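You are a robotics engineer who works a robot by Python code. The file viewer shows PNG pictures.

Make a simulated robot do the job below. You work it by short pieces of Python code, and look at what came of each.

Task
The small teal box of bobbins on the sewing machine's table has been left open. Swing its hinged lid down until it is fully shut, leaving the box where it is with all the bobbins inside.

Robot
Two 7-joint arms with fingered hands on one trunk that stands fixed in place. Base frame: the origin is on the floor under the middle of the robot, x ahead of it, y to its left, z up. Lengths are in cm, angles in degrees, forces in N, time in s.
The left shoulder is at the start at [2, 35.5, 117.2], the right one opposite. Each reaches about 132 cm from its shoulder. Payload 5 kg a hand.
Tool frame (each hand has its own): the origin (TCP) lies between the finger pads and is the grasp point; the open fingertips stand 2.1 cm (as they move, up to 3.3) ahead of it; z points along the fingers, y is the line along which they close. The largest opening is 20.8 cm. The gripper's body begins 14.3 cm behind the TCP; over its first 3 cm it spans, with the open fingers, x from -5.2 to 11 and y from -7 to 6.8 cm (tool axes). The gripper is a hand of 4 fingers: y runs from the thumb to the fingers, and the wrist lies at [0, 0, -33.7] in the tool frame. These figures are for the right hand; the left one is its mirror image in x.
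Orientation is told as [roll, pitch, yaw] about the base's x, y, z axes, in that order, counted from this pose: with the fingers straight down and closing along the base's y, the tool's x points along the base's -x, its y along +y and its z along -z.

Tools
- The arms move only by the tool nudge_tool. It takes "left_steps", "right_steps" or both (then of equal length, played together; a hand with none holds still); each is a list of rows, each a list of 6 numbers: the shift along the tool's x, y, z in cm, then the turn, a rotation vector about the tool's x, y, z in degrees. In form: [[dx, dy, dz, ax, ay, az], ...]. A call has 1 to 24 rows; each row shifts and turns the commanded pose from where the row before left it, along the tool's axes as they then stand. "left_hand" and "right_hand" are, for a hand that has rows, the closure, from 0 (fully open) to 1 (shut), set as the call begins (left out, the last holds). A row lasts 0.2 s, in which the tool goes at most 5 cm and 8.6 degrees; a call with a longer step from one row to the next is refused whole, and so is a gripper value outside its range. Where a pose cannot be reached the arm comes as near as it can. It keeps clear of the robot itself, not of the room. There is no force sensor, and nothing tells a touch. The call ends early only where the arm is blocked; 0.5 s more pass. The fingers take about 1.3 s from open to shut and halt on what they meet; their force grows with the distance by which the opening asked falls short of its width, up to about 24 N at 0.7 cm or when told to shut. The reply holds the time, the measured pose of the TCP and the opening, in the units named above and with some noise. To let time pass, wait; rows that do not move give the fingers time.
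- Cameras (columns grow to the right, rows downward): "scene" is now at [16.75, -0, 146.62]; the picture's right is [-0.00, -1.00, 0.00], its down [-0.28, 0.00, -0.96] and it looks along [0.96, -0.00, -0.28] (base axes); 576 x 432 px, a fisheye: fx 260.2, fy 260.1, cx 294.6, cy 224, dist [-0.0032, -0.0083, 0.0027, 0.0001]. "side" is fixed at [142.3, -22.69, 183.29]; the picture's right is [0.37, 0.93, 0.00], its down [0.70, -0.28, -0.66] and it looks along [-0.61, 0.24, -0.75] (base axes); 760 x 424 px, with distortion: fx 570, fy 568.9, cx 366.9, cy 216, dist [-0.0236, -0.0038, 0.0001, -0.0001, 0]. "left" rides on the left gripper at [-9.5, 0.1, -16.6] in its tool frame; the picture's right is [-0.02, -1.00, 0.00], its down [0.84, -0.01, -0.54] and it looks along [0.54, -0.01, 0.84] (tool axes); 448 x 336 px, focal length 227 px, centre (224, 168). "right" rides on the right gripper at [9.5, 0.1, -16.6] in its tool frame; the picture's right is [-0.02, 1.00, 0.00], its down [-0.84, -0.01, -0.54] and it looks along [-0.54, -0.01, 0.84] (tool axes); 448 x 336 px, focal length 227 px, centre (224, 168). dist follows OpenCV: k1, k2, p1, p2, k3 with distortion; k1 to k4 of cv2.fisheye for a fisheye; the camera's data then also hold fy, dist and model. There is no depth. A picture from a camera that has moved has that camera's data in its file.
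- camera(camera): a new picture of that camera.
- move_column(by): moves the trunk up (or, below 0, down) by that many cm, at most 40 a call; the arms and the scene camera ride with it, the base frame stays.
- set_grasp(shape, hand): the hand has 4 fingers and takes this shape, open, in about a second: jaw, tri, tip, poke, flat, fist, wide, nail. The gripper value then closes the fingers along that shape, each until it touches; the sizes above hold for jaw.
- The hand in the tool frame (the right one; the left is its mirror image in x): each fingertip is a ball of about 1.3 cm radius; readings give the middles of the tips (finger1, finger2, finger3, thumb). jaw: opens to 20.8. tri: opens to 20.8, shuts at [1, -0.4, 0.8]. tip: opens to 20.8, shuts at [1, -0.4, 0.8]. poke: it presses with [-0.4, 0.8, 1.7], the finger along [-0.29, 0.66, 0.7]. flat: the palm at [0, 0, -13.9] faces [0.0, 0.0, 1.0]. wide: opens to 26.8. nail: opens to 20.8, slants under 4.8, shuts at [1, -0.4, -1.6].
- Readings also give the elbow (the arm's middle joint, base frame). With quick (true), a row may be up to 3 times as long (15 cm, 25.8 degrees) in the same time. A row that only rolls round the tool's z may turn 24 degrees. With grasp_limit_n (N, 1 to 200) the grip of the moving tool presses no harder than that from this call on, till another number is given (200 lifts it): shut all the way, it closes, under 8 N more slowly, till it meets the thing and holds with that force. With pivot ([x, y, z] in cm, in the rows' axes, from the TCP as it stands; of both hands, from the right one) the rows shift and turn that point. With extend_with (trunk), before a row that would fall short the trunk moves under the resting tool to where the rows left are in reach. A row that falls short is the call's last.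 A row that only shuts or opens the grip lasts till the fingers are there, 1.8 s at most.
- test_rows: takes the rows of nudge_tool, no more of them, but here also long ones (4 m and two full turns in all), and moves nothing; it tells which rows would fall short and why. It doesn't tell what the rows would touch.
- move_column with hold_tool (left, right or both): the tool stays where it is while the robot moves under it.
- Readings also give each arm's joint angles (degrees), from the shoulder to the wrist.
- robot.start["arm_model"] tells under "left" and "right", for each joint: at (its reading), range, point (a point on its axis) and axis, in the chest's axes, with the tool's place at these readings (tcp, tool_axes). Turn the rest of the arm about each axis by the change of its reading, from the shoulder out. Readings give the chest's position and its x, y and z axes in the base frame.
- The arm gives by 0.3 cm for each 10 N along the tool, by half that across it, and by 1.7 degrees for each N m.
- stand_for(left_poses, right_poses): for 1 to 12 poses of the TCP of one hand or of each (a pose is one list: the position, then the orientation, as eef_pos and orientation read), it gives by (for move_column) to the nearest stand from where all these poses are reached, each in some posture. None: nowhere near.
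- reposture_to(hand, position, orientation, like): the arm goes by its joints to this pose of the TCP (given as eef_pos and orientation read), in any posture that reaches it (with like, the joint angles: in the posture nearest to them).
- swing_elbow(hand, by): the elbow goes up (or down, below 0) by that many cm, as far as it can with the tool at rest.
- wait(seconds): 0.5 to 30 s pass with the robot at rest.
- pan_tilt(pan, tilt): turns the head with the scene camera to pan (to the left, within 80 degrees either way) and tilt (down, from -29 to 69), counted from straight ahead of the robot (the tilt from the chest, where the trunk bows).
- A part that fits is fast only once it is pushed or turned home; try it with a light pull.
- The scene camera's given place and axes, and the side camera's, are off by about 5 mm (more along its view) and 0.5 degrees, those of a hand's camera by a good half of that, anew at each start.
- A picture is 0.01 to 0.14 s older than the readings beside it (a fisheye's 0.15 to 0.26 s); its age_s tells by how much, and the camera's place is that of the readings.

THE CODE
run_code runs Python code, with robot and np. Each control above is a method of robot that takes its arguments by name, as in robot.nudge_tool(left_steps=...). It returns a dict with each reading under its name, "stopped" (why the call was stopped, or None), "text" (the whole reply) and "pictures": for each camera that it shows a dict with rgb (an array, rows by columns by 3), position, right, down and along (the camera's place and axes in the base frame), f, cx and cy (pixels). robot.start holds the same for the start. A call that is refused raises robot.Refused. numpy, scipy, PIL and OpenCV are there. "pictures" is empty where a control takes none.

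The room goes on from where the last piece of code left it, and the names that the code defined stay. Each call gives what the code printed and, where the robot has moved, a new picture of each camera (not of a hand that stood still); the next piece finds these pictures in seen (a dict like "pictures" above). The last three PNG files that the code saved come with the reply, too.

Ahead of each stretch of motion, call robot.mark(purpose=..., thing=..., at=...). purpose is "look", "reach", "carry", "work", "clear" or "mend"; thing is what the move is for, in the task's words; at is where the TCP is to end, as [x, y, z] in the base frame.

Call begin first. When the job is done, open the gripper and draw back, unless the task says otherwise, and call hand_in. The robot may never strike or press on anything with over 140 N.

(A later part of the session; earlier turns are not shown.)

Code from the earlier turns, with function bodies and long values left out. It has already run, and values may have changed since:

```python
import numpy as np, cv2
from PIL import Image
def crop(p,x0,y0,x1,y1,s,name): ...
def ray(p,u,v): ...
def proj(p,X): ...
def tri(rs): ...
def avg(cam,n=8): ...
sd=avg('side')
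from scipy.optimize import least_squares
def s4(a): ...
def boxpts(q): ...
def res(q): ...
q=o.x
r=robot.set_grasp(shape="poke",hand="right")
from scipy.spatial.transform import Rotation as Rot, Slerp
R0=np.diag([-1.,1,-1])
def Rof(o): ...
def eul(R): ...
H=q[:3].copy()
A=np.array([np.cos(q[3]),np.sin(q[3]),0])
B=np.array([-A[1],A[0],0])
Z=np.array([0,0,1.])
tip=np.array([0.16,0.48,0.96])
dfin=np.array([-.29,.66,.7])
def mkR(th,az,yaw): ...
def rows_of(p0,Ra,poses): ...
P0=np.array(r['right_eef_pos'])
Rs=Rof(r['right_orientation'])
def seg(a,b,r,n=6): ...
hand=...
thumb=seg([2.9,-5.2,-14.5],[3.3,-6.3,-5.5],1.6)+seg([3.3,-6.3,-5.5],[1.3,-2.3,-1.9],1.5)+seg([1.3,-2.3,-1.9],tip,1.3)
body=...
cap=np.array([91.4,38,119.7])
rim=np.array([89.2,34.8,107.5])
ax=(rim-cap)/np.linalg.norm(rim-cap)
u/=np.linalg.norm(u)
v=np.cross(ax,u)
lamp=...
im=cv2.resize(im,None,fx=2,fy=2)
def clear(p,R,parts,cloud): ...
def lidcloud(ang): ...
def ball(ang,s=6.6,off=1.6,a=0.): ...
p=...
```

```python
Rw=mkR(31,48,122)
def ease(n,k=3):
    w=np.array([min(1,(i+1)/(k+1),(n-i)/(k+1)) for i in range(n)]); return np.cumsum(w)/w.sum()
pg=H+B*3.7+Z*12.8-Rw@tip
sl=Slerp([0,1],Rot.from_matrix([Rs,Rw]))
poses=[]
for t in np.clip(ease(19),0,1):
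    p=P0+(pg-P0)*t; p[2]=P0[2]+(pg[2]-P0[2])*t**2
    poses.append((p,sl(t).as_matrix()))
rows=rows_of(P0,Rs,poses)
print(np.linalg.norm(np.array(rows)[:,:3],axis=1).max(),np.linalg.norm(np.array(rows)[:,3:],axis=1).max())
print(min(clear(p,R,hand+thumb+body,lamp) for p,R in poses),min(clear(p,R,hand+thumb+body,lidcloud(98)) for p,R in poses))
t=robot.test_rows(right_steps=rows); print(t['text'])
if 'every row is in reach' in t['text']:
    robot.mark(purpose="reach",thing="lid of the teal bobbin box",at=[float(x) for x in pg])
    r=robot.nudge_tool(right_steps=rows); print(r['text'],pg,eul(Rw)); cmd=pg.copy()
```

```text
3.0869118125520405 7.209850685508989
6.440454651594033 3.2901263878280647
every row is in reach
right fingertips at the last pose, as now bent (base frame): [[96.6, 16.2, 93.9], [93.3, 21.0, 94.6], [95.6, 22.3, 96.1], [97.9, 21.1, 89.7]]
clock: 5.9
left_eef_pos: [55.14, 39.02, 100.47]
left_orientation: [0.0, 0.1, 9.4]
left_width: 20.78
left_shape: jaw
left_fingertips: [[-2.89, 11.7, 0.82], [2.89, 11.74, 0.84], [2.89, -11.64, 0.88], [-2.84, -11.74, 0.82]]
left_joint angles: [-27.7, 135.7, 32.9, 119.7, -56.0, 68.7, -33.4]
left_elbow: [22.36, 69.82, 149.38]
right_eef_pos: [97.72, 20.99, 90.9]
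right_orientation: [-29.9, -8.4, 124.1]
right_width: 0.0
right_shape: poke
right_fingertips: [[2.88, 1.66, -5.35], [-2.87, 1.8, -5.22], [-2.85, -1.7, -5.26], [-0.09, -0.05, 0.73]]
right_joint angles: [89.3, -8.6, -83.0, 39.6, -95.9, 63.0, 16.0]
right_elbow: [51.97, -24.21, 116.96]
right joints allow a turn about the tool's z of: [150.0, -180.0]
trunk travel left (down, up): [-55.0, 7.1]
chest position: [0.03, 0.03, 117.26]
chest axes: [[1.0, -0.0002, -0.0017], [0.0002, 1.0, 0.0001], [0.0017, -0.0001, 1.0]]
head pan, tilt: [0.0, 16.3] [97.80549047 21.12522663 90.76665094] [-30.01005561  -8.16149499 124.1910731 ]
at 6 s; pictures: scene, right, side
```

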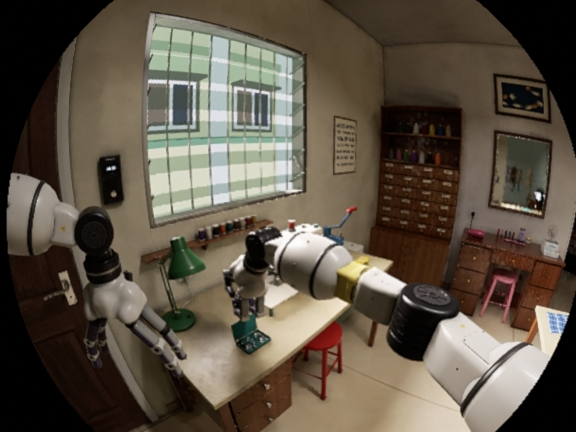

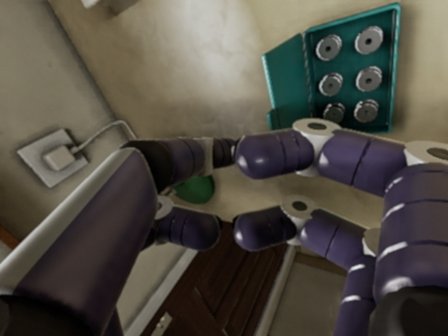

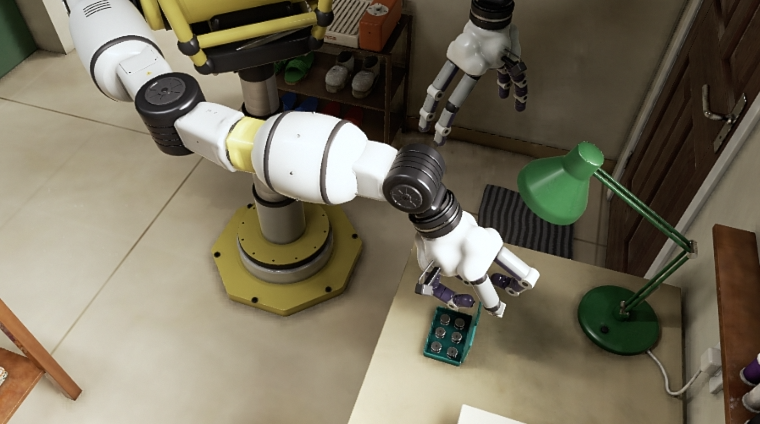

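```python
tip=np.array([0,0,0.8])
rh=avg('right',4); sd2=avg('side',4); sc2=avg('scene',4)
def overlay(p,x0,y0,x1,y1,s,name,qq,extra=[]):
    im=np.array(Image.fromarray(p['rgb']).crop((x0,y0,x1,y1)).resize(((x1-x0)*s,(y1-y0)*s),Image.BICUBIC))
    P=boxpts(qq)
    for X in list(P.values())+extra:
        u=proj(p,X)[0]; cv2.circle(im,(int((u[0]+.5-x0)*s),int((u[1]+.5-y0)*s)),4,(255,0,0),-1)
    Image.fromarray(im).save(name)
tp=np.array(r['right_eef_pos'])+Rof(r['right_orientation'])@tip
overlay(rh,220,0,420,170,6,'a.png',q,[tp])
overlay(sd2,400,250,545,380,7,'b.png',q,[tp])
overlay(sc2,210,270,295,365,10,'c.png',q,[tp])
```

```text
at 6 s; pictures: a.png, b.png, c.png
```

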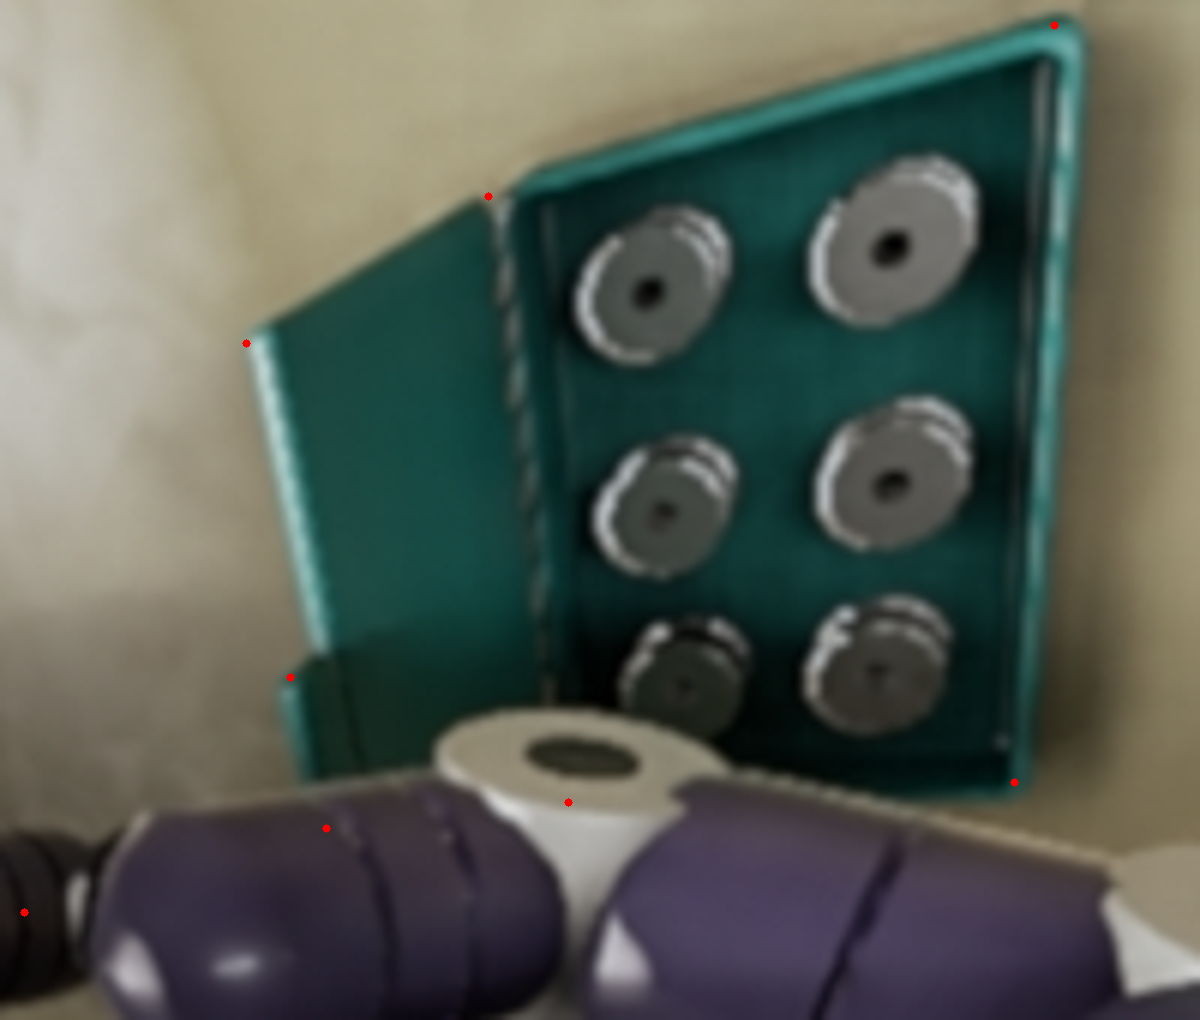

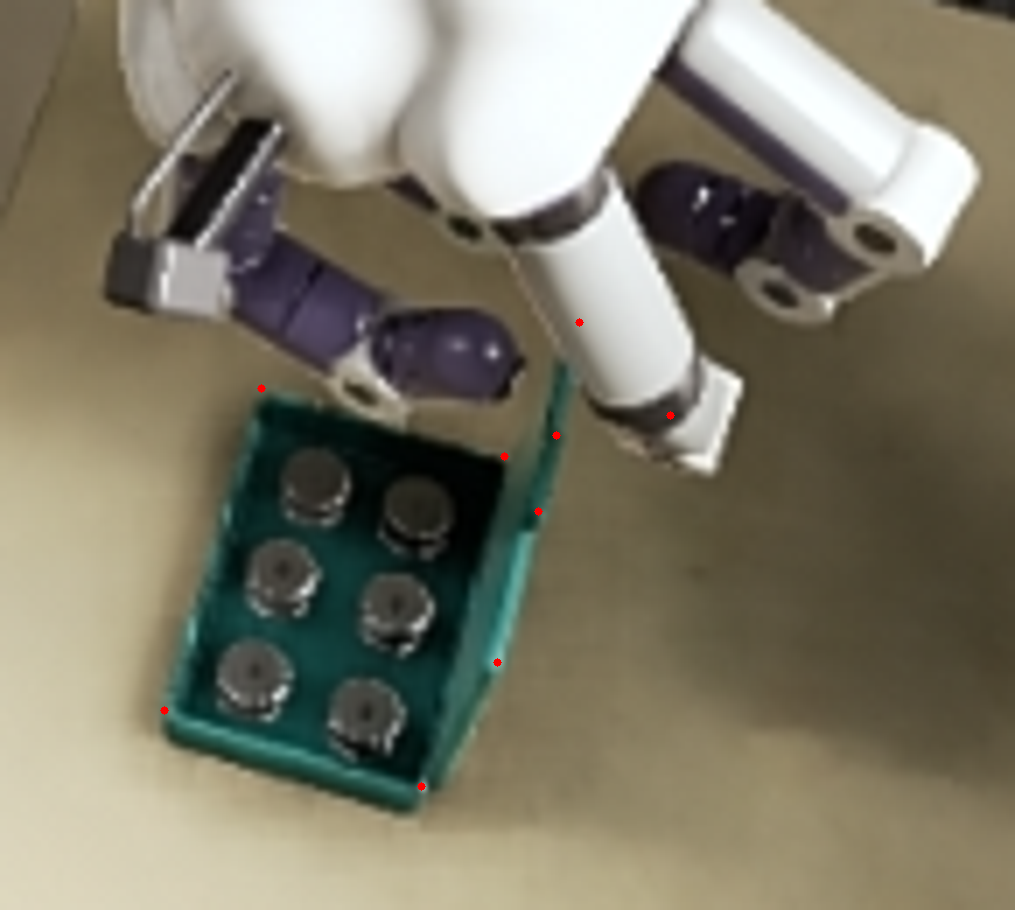

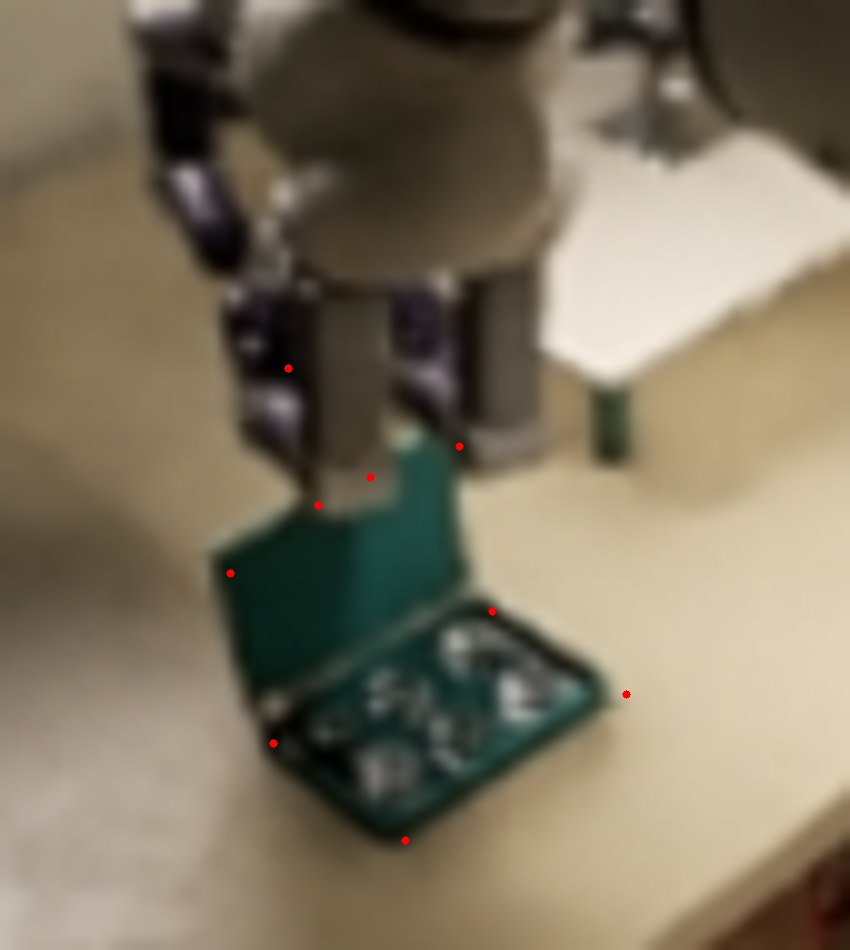

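```python
hp={'hF':(500,188),'fF':(1078,18),'fN':(1026,797),'lidF':(260,330),'tabF':(287,684)}
def res2(qq):
    P=boxpts(qq); rr=list(res(qq[:13]))
    for k,a in hp.items(): rr+=list((proj(rh,P[k]+qq[13:16])[0]-np.array([220+a[0]/6-.5,a[1]/6-.5]))*.6)
    return np.r_[rr,qq[13:16]/.35*.5]
o=least_squares(res2,np.r_[q,0,0,0]); q2=o.x; print(q2.round(2),np.degrees(q2[[3,6]]),o.fun[-13:].round(1))
H=q2[:3].copy(); A=np.array([np.cos(q2[3]),np.sin(q2[3]),0]); B=np.array([-A[1],A[0],0])
for ang in (98,80,60,40,20,0):
    p=ball(ang,6.6,1.55)-Rw@tip; print(ang,p.round(2),round(clear(p,Rw,hand+body,lidcloud(ang)),1),round(clear(p,Rw,thumb[:-1],lidcloud(ang)),1))
```

```text
[ 9.538e+01  1.815e+01  7.739e+01 -7.100e-01  1.167e+01  7.610e+00
  1.710e+00  3.500e-01  1.000e+00  2.180e+00  1.420e+00 -8.000e-01
 -1.790e+00 -2.000e-02 -1.100e-01 -0.000e+00] [-40.72009498  97.95732333] [-0.1  0.1  0.  -0.2  0.1 -0.4 -0.4  0.5  0.5 -0.  -0.  -0.2 -0. ]
98 [96.71 19.71 84.4 ] 2.2 -0.0
80 [95.36 18.13 84.85] 2.2 0.1
60 [93.83 16.36 84.57] 2.3 0.2
40 [92.46 14.77 83.51] 2.7 0.4
20 [91.41 13.55 81.79] 3.4 0.5
0 [90.8  12.84 79.63] 4.3 0.6
at 6 s; pictures: none, as the robot has not moved
```

```python
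def go(balls):
    global cmd,r
    poses=[(b-Rw@tip,Rw) for b in balls]
    r=robot.nudge_tool(right_steps=rows_of(cmd,Rw,poses)); cmd=poses[-1][0].copy()
    tp=np.array(r['right_eef_pos'])+Rof(r['right_orientation'])@np.array(r['right_fingertips'][3])
    print(r['stopped'],r['right_eef_pos'],r['right_orientation'],r['right_fingertips'][3],'ball a,b,z',np.round([(tp-H)@A,(tp-H)@B,tp[2]-H[2]],2),'asked',np.round([(balls[-1]-H)@A,(balls[-1]-H)@B,balls[-1][2]-H[2]],2))
bs=[H+B*b+Z*z for b,z in[(3.9,11.6),(3.9,10),(3.8,8.4),(3.6,7.0),(3.1,6.3)]]+[ball(a,6.5,1.55) for a in (99,94,88,81,74,67,60,53,46,39,33,28,25)]
robot.mark(purpose="work",thing="lid of the teal bobbin box",at=[float(x) for x in bs[-1]-Rw@tip])
go(bs)
rh=avg('right',2); sd2=avg('side',2); sc2=avg('scene',2)
qq=q2.copy(); qq[6]=np.radians(25)
overlay(rh,130,0,400,230,4,'a.png',qq)
overlay(sd2,390,250,535,380,7,'b.png',qq)
overlay(sc2,210,280,295,375,10,'c.png',qq)
```

```text
None [91.68, 13.92, 82.15] [-30.2, -8.3, 124.0] [-0.09, -0.05, 0.73] ball a,b,z [-0.11 -5.18  4.17] asked [-0.   -5.24  4.15]
at 10 s; pictures: scene, right, side, a.png, b.png, c.png
```

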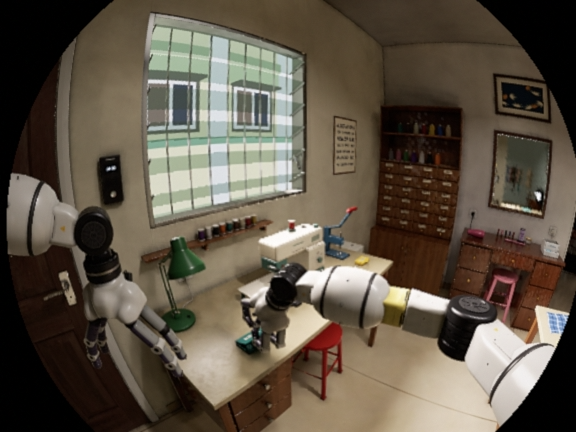

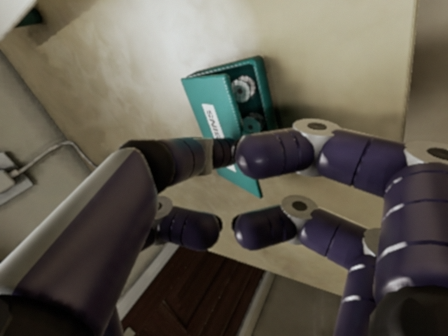

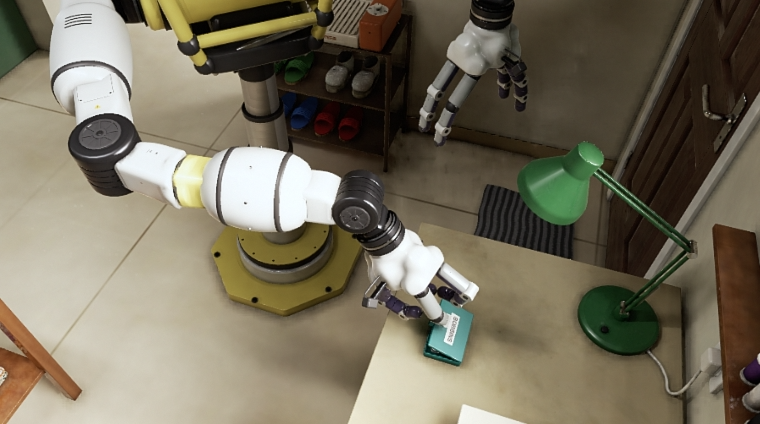

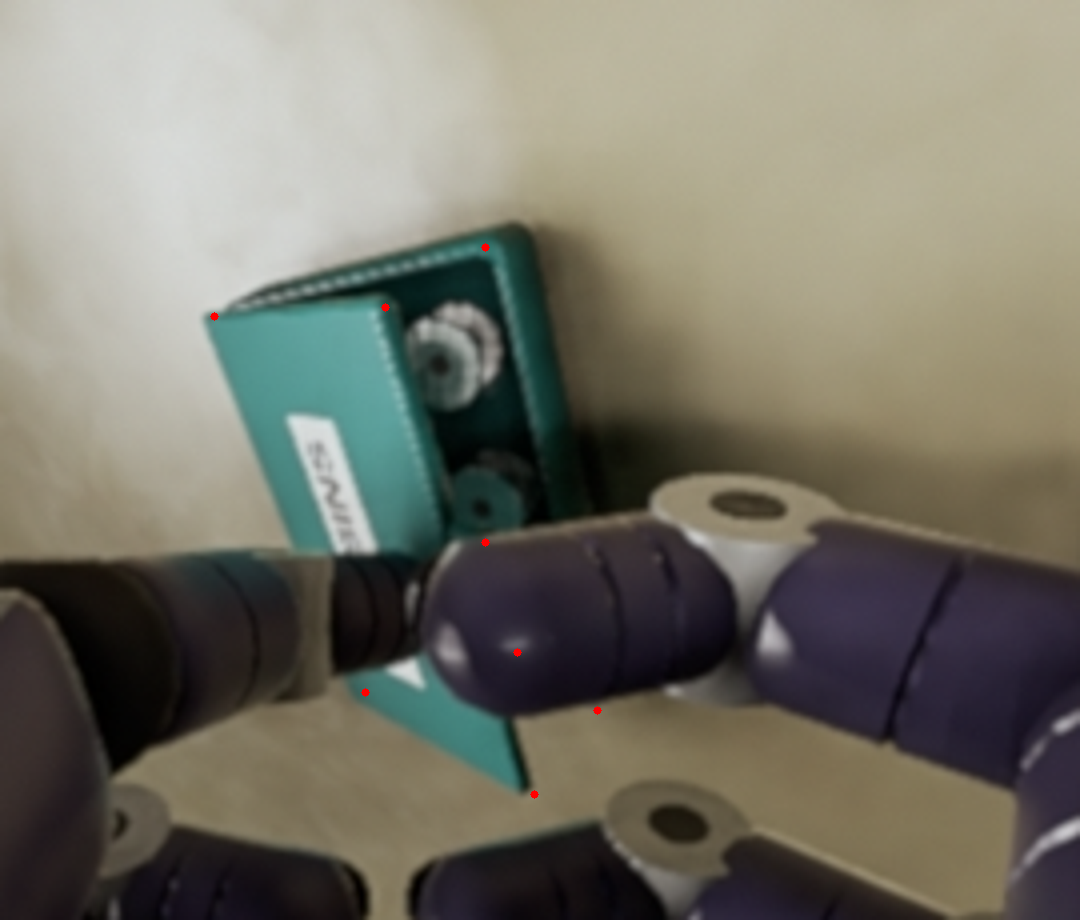

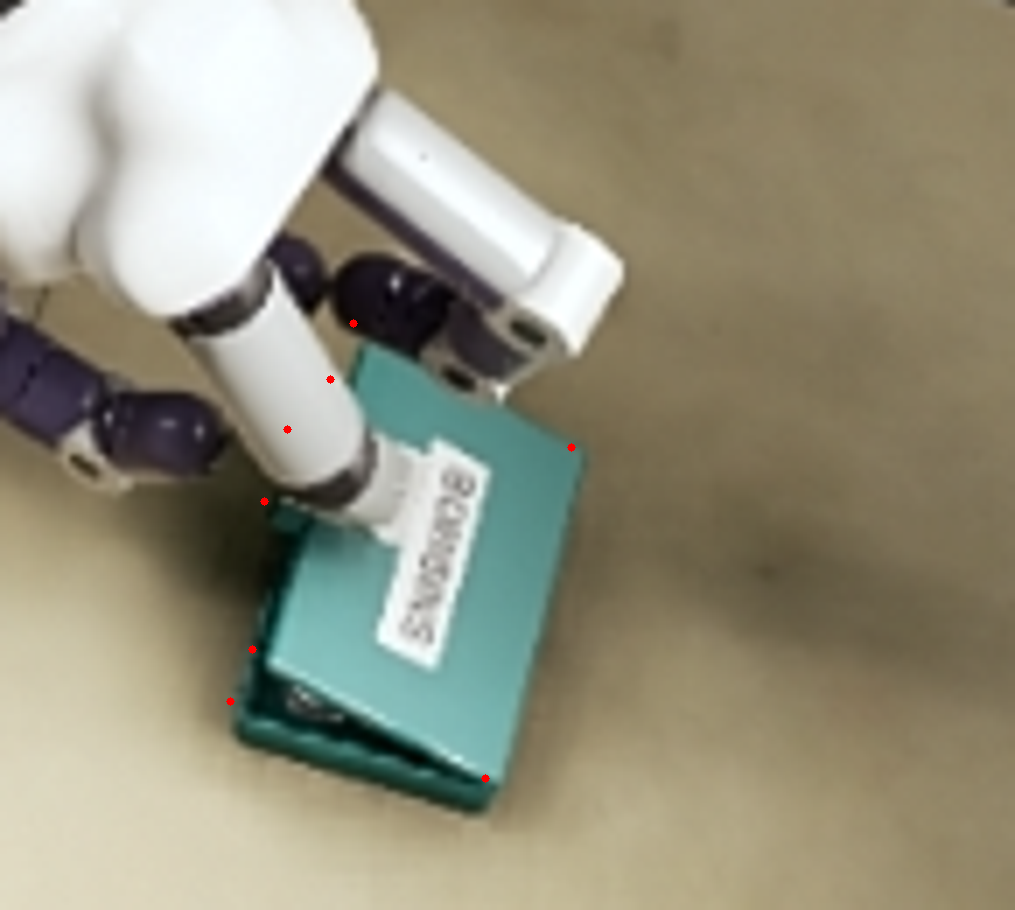

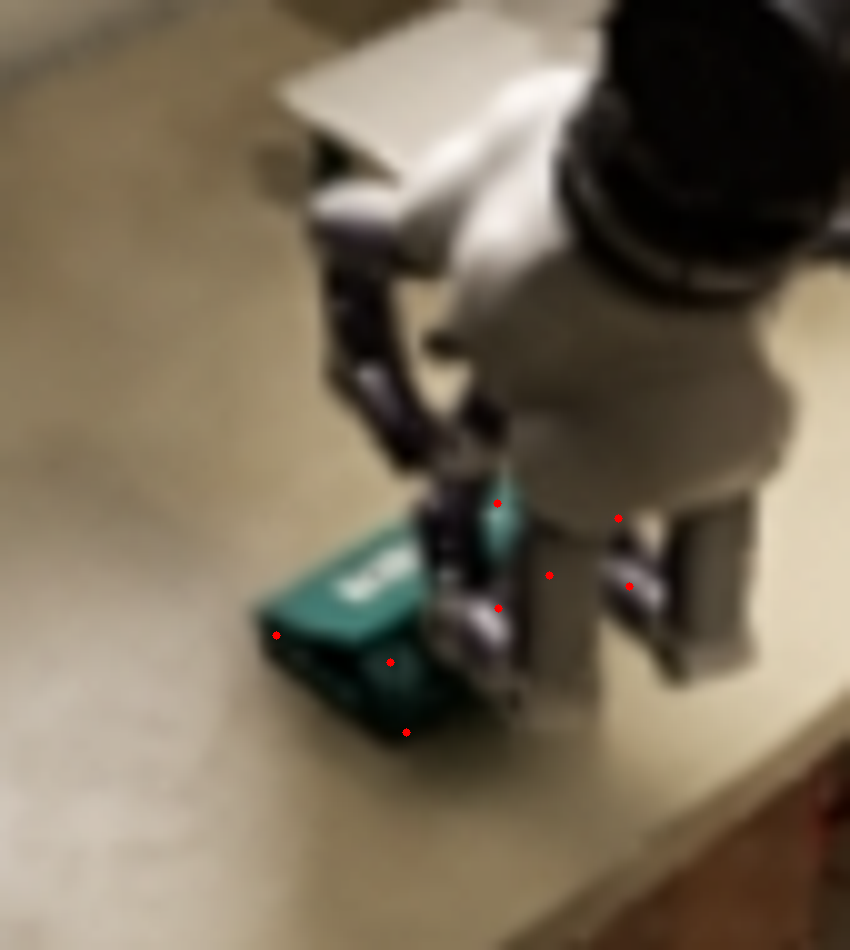

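```python
bs=[ball(a,6.5,1.55) for a in (21,16,11,7,4,1.5)]+[ball(0,6.5,o) for o in (1.5,1.3,1.15)]
robot.mark(purpose="work",thing="lid of the teal bobbin box",at=[float(x) for x in bs[-1]-Rw@tip])
go(bs)
rh=avg('right',2); sd2=avg('side',2); sc2=avg('scene',2)
qq=q2.copy(); qq[6]=0
overlay(rh,130,30,330,230,5,'a.png',qq)
overlay(sd2,390,270,510,380,8,'b.png',qq)
overlay(sc2,210,280,295,375,10,'c.png',qq)
```

```text
None [90.72, 13.03, 79.64] [-30.3, -8.3, 124.1] [-0.09, -0.05, 0.73] ball a,b,z [-0.25 -6.48  1.66] asked [ 0.   -6.5   1.15]
at 12 s; pictures: scene, right, side, a.png, b.png, c.png
```

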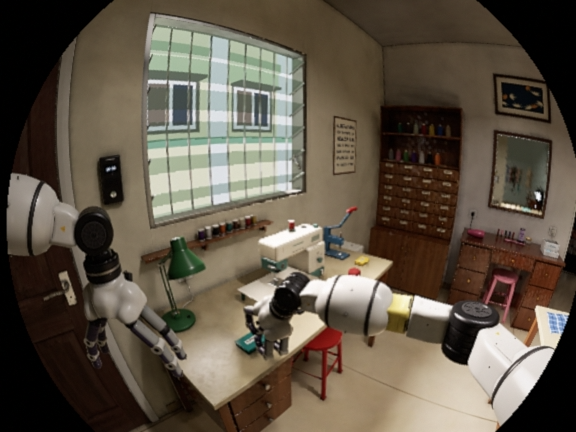

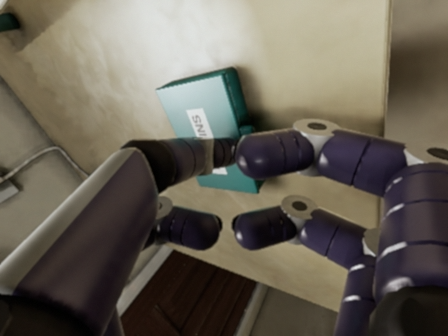

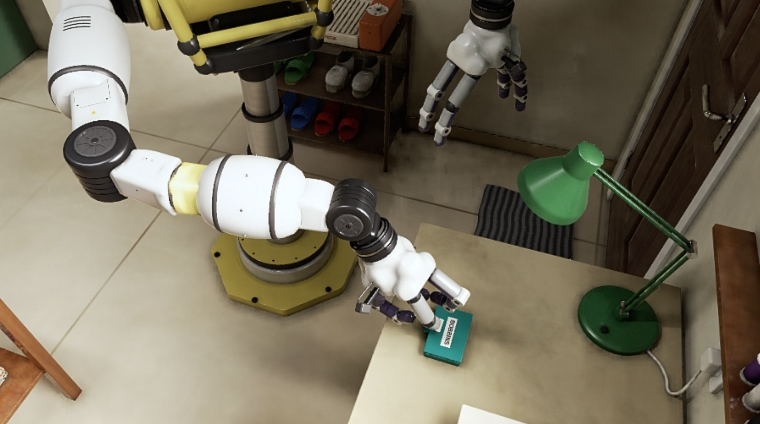

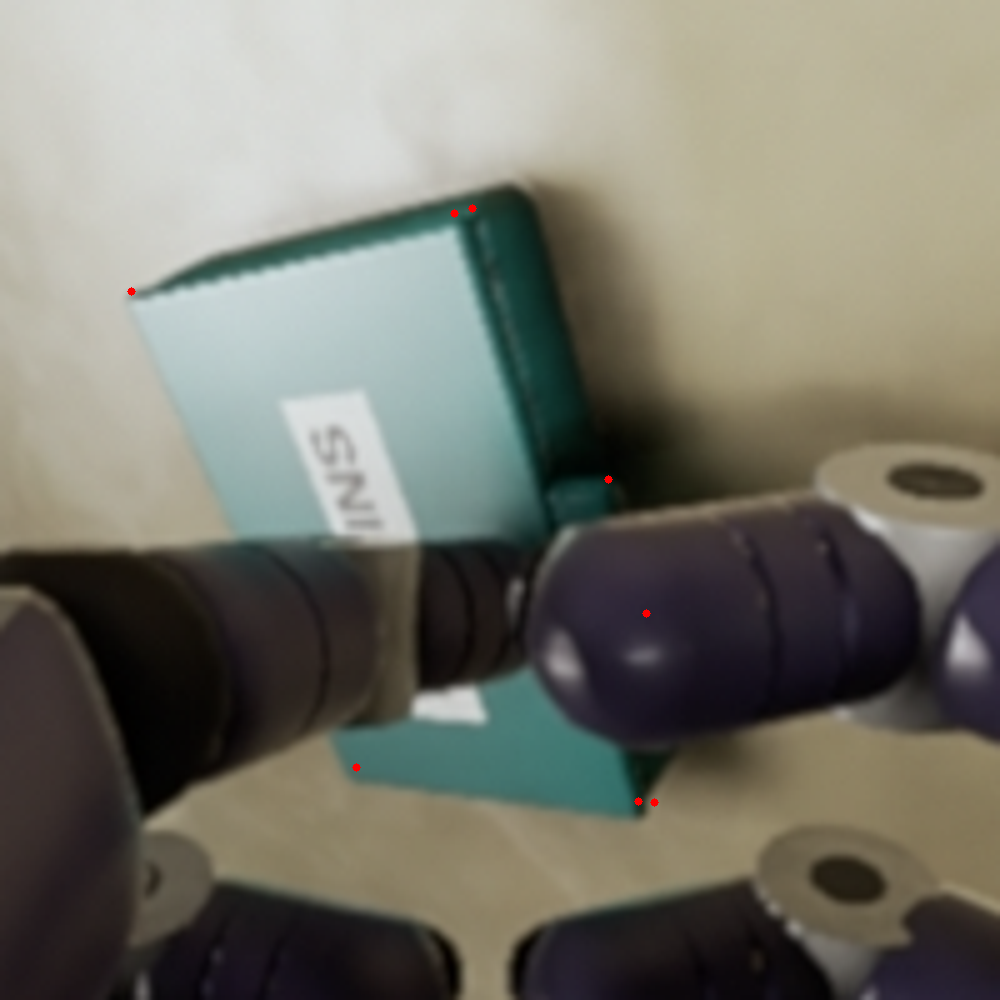

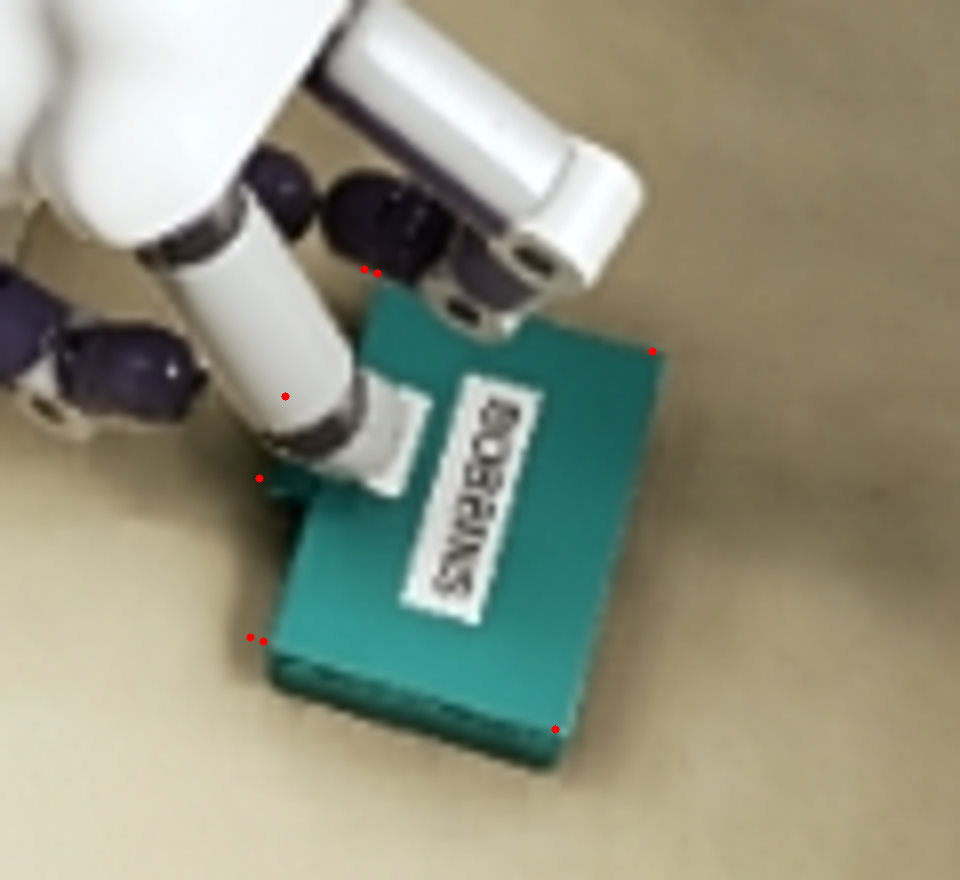

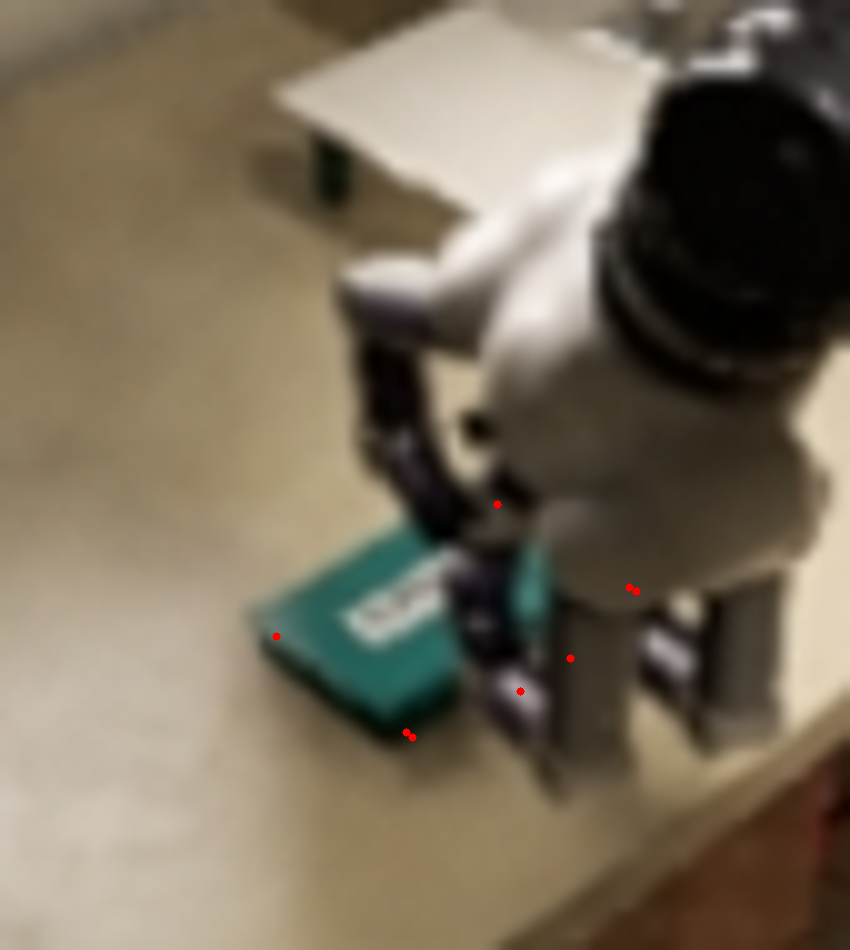

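```python
rh=avg('right',8); sd2=avg('side',8)
def cropg(p,x0,y0,x1,y1,s,name,g=.65):
    a=(255*(p['rgb']/255.)**g).astype(np.uint8)
    Image.fromarray(a).crop((x0,y0,x1,y1)).resize(((x1-x0)*s,(y1-y0)*s),Image.LANCZOS).save(name)
cropg(rh,150,55,265,145,10,'a.png'); cropg(sd2,415,330,475,375,18,'b.png')
rh_pressed,sd_pressed=rh,sd2
# lid-top corners, on the rays, at the height at which the thumb stands
zt=H[2]+1.66-1.3
def onz(p,u,v,z):
    o,d=ray(p,u,v); return o+d*(z-o[2])/d[2]
for n,(u,v) in {'hF':(128,298),'fF':(458,224),'fN':(638,818),'hN':(347,777)}.items():
    X=onz(rh,130+u/5-.5,30+v/5-.5,zt); print(n,np.round([(X-H)@A,(X-H)@B],2))
```

```text
hF [ 5.81 -0.25]
fF [ 5.74 -7.87]
fN [-5.96 -7.72]
hN [-5.84  0.02]
at 12 s; pictures: a.png, b.png
```

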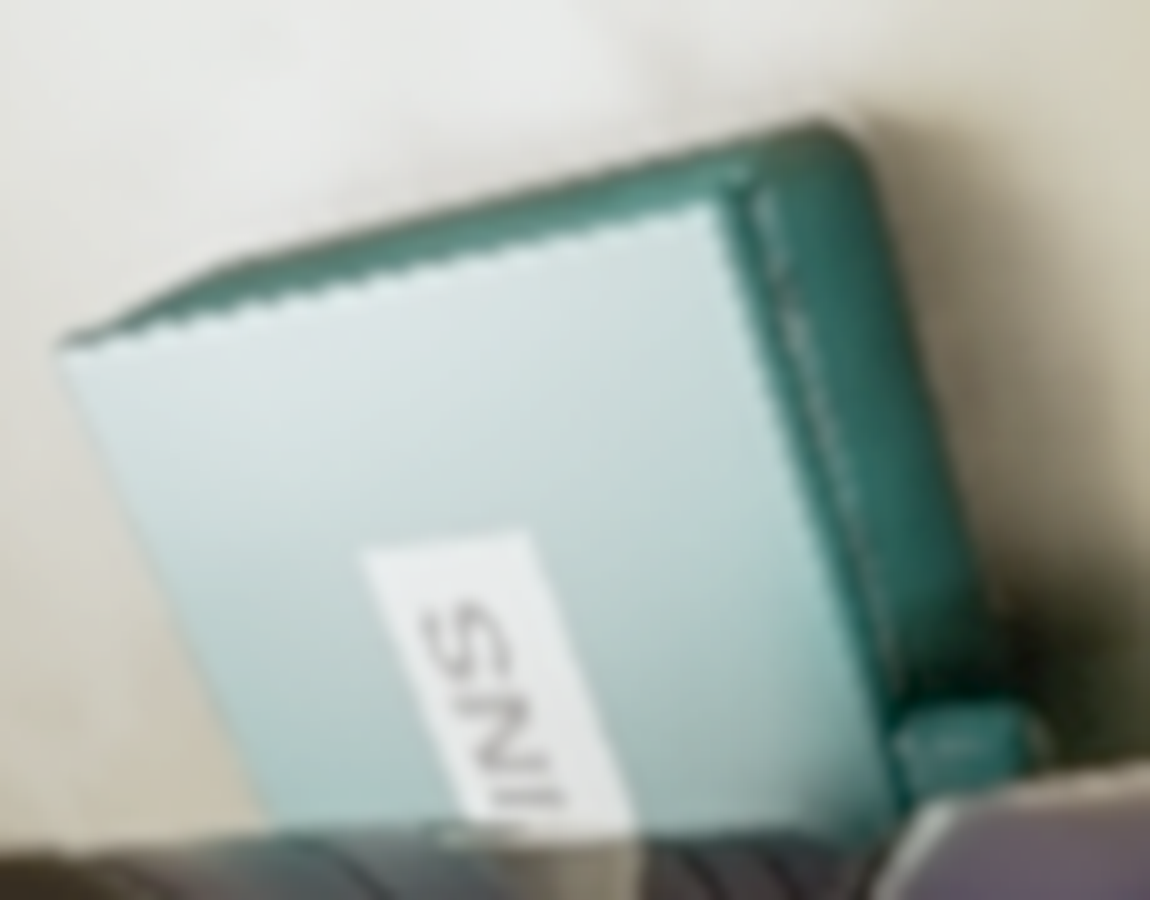

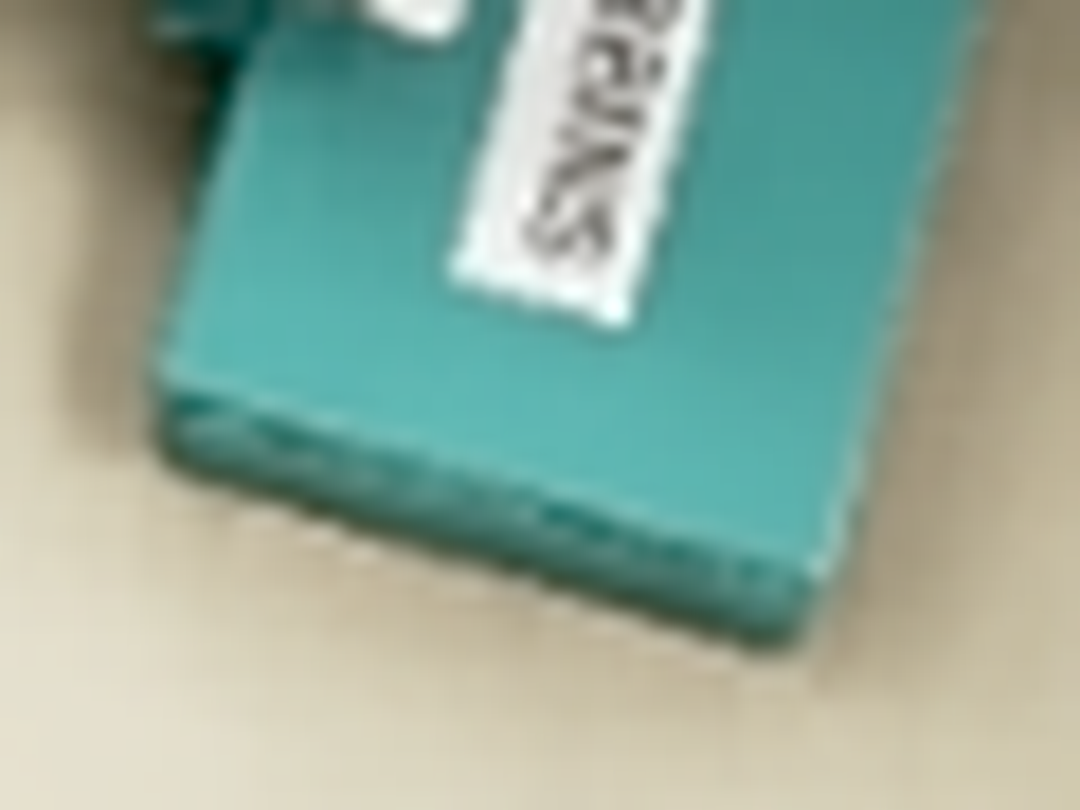

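```python
bs=[H-B*b+Z*z for b,z in[(6.5,2.0),(6.6,3.6),(7.2,6),(8.5,8.8),(10.6,11.7),(13.2,14.3),(16,16.5),(18.6,18.3),(20.6,19.5),(21.6,20)]]
robot.mark(purpose="clear",thing="lid of the teal bobbin box",at=[float(x) for x in bs[-1]-Rw@tip])
go(bs)
r=robot.set_grasp(shape="jaw",hand="right"); print(r['right_width'],r['right_eef_pos'],r['stopped'])
rh=avg('right',4); sd2=avg('side',8); sc2=avg('scene',4)
cropg(sd2,415,330,475,375,18,'b.png')
u=proj(rh,H-B*3.8)[0].astype(int); print(u)
cropg(rh,max(0,u[0]-70),max(0,u[1]-60),u[0]+70,u[1]+60,8,'a.png')
overlay(sc2,210,280,295,375,10,'c.png',qq)
```

```text
None [81.14, 1.51, 98.15] [-30.1, -8.2, 124.2] [0.11, 0.0, 0.88] ball a,b,z [  0.18 -21.48  19.99] asked [  0.  -21.6  20. ]
19.47 [81.18, 1.45, 98.21] None
[200  93]
at 16 s; pictures: scene, right, side, b.png, a.png, c.png
```

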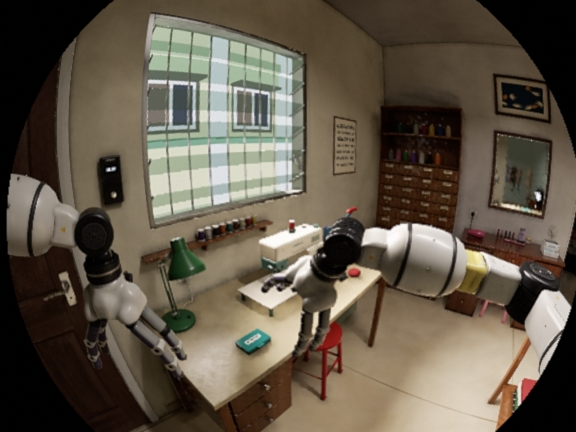

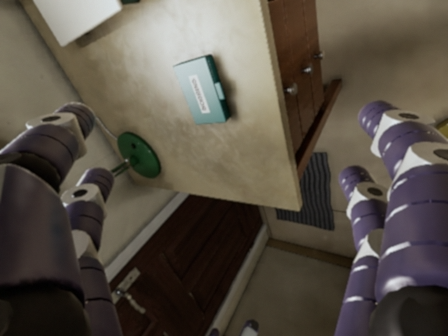

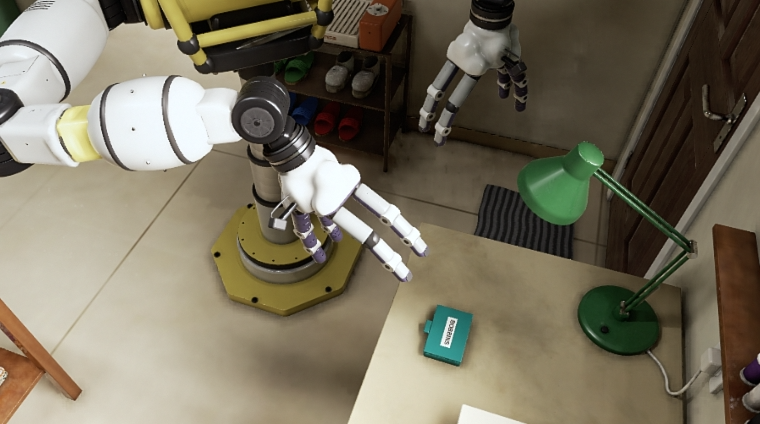

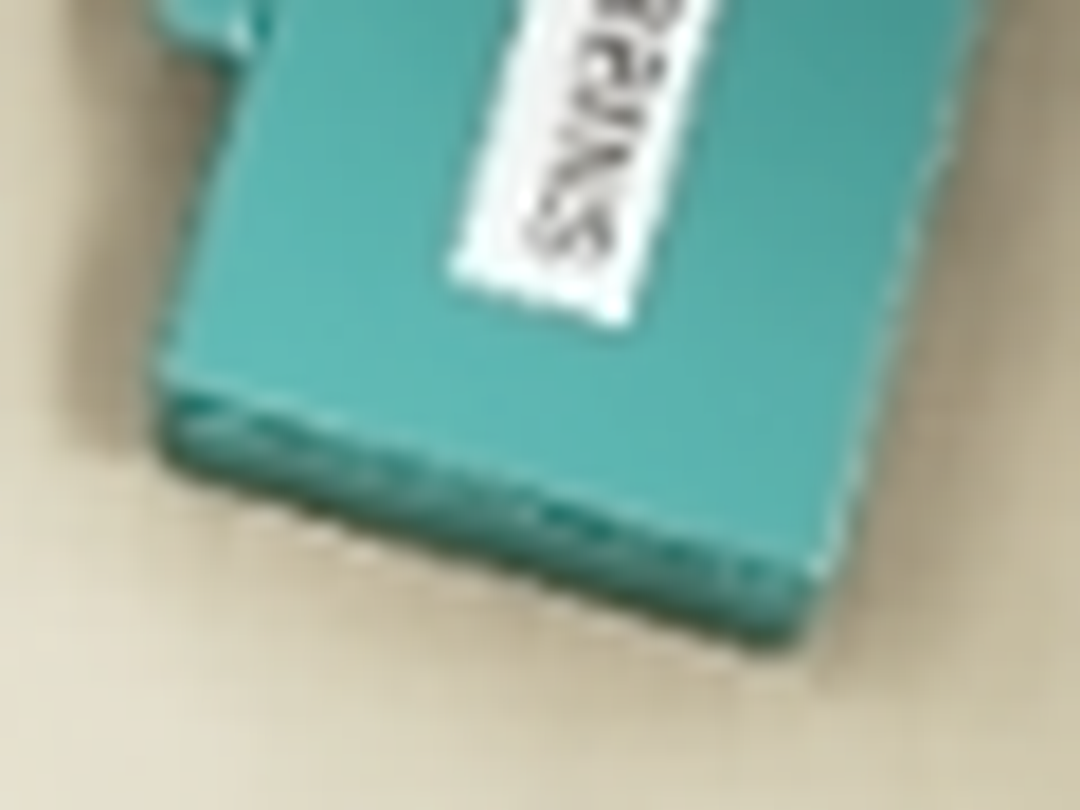

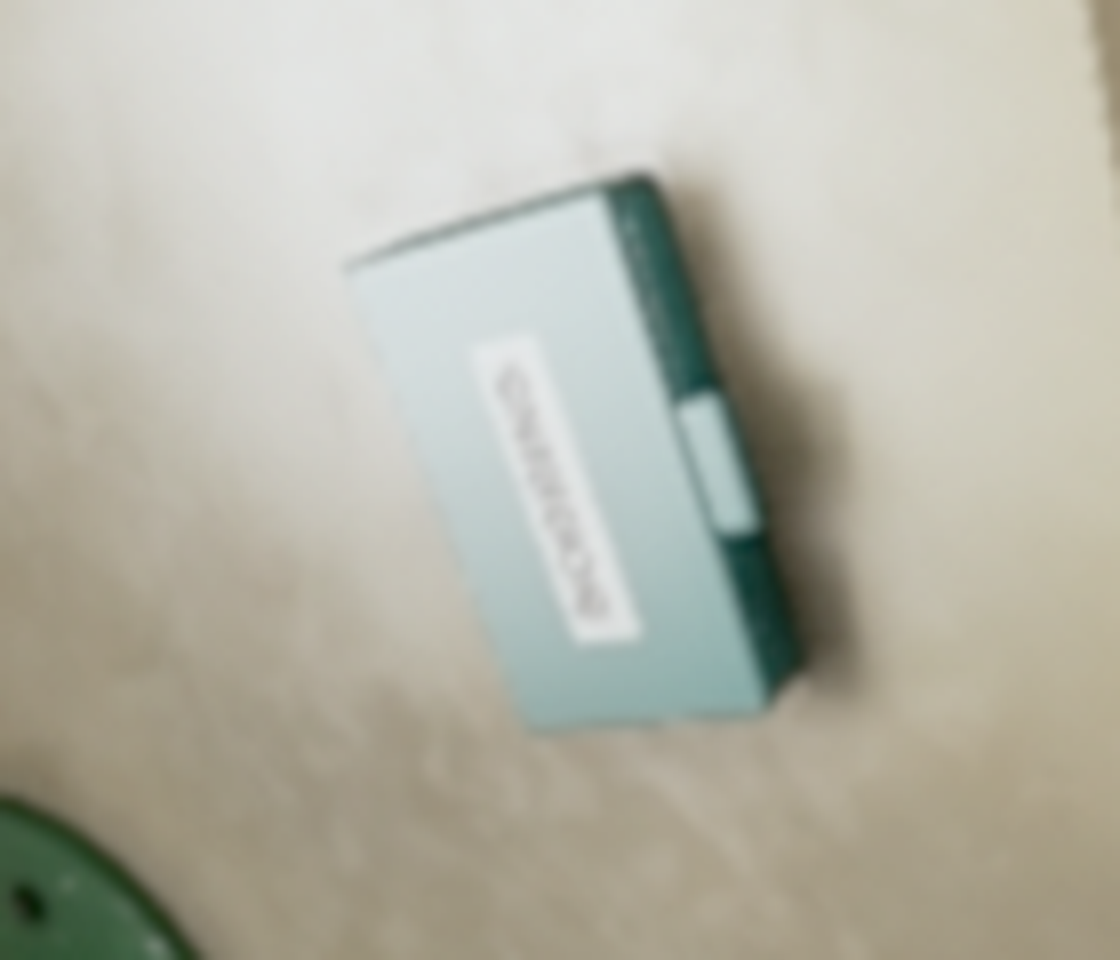

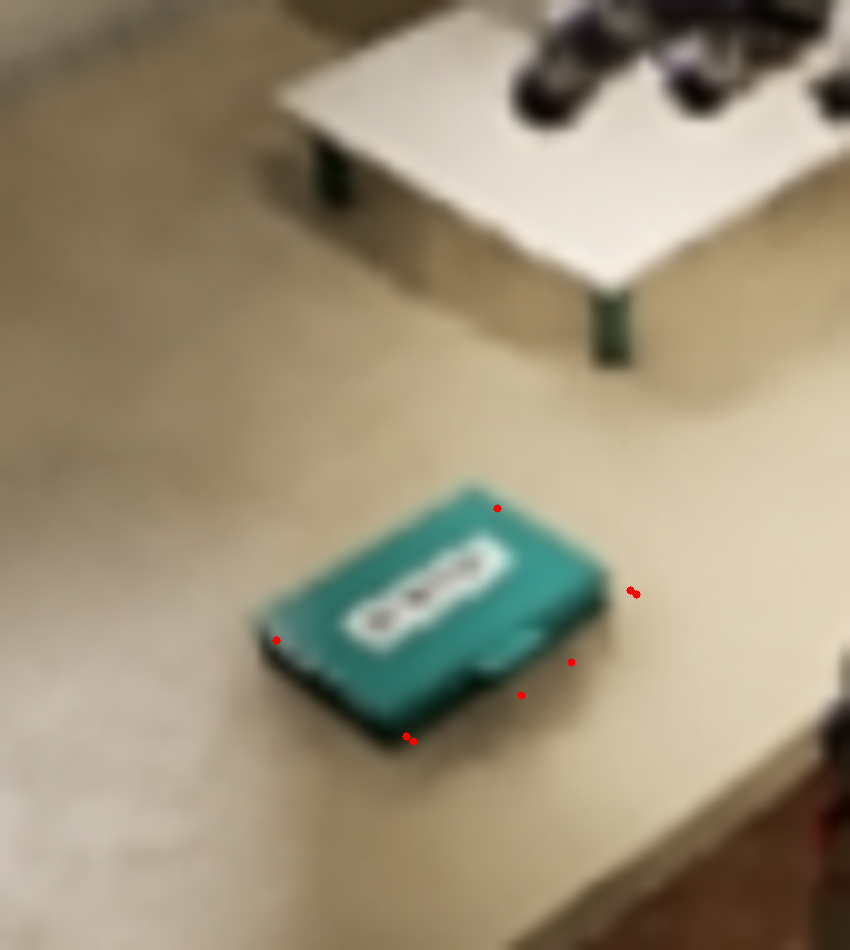

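Request:
hand_in()

```text
Handed in.
```

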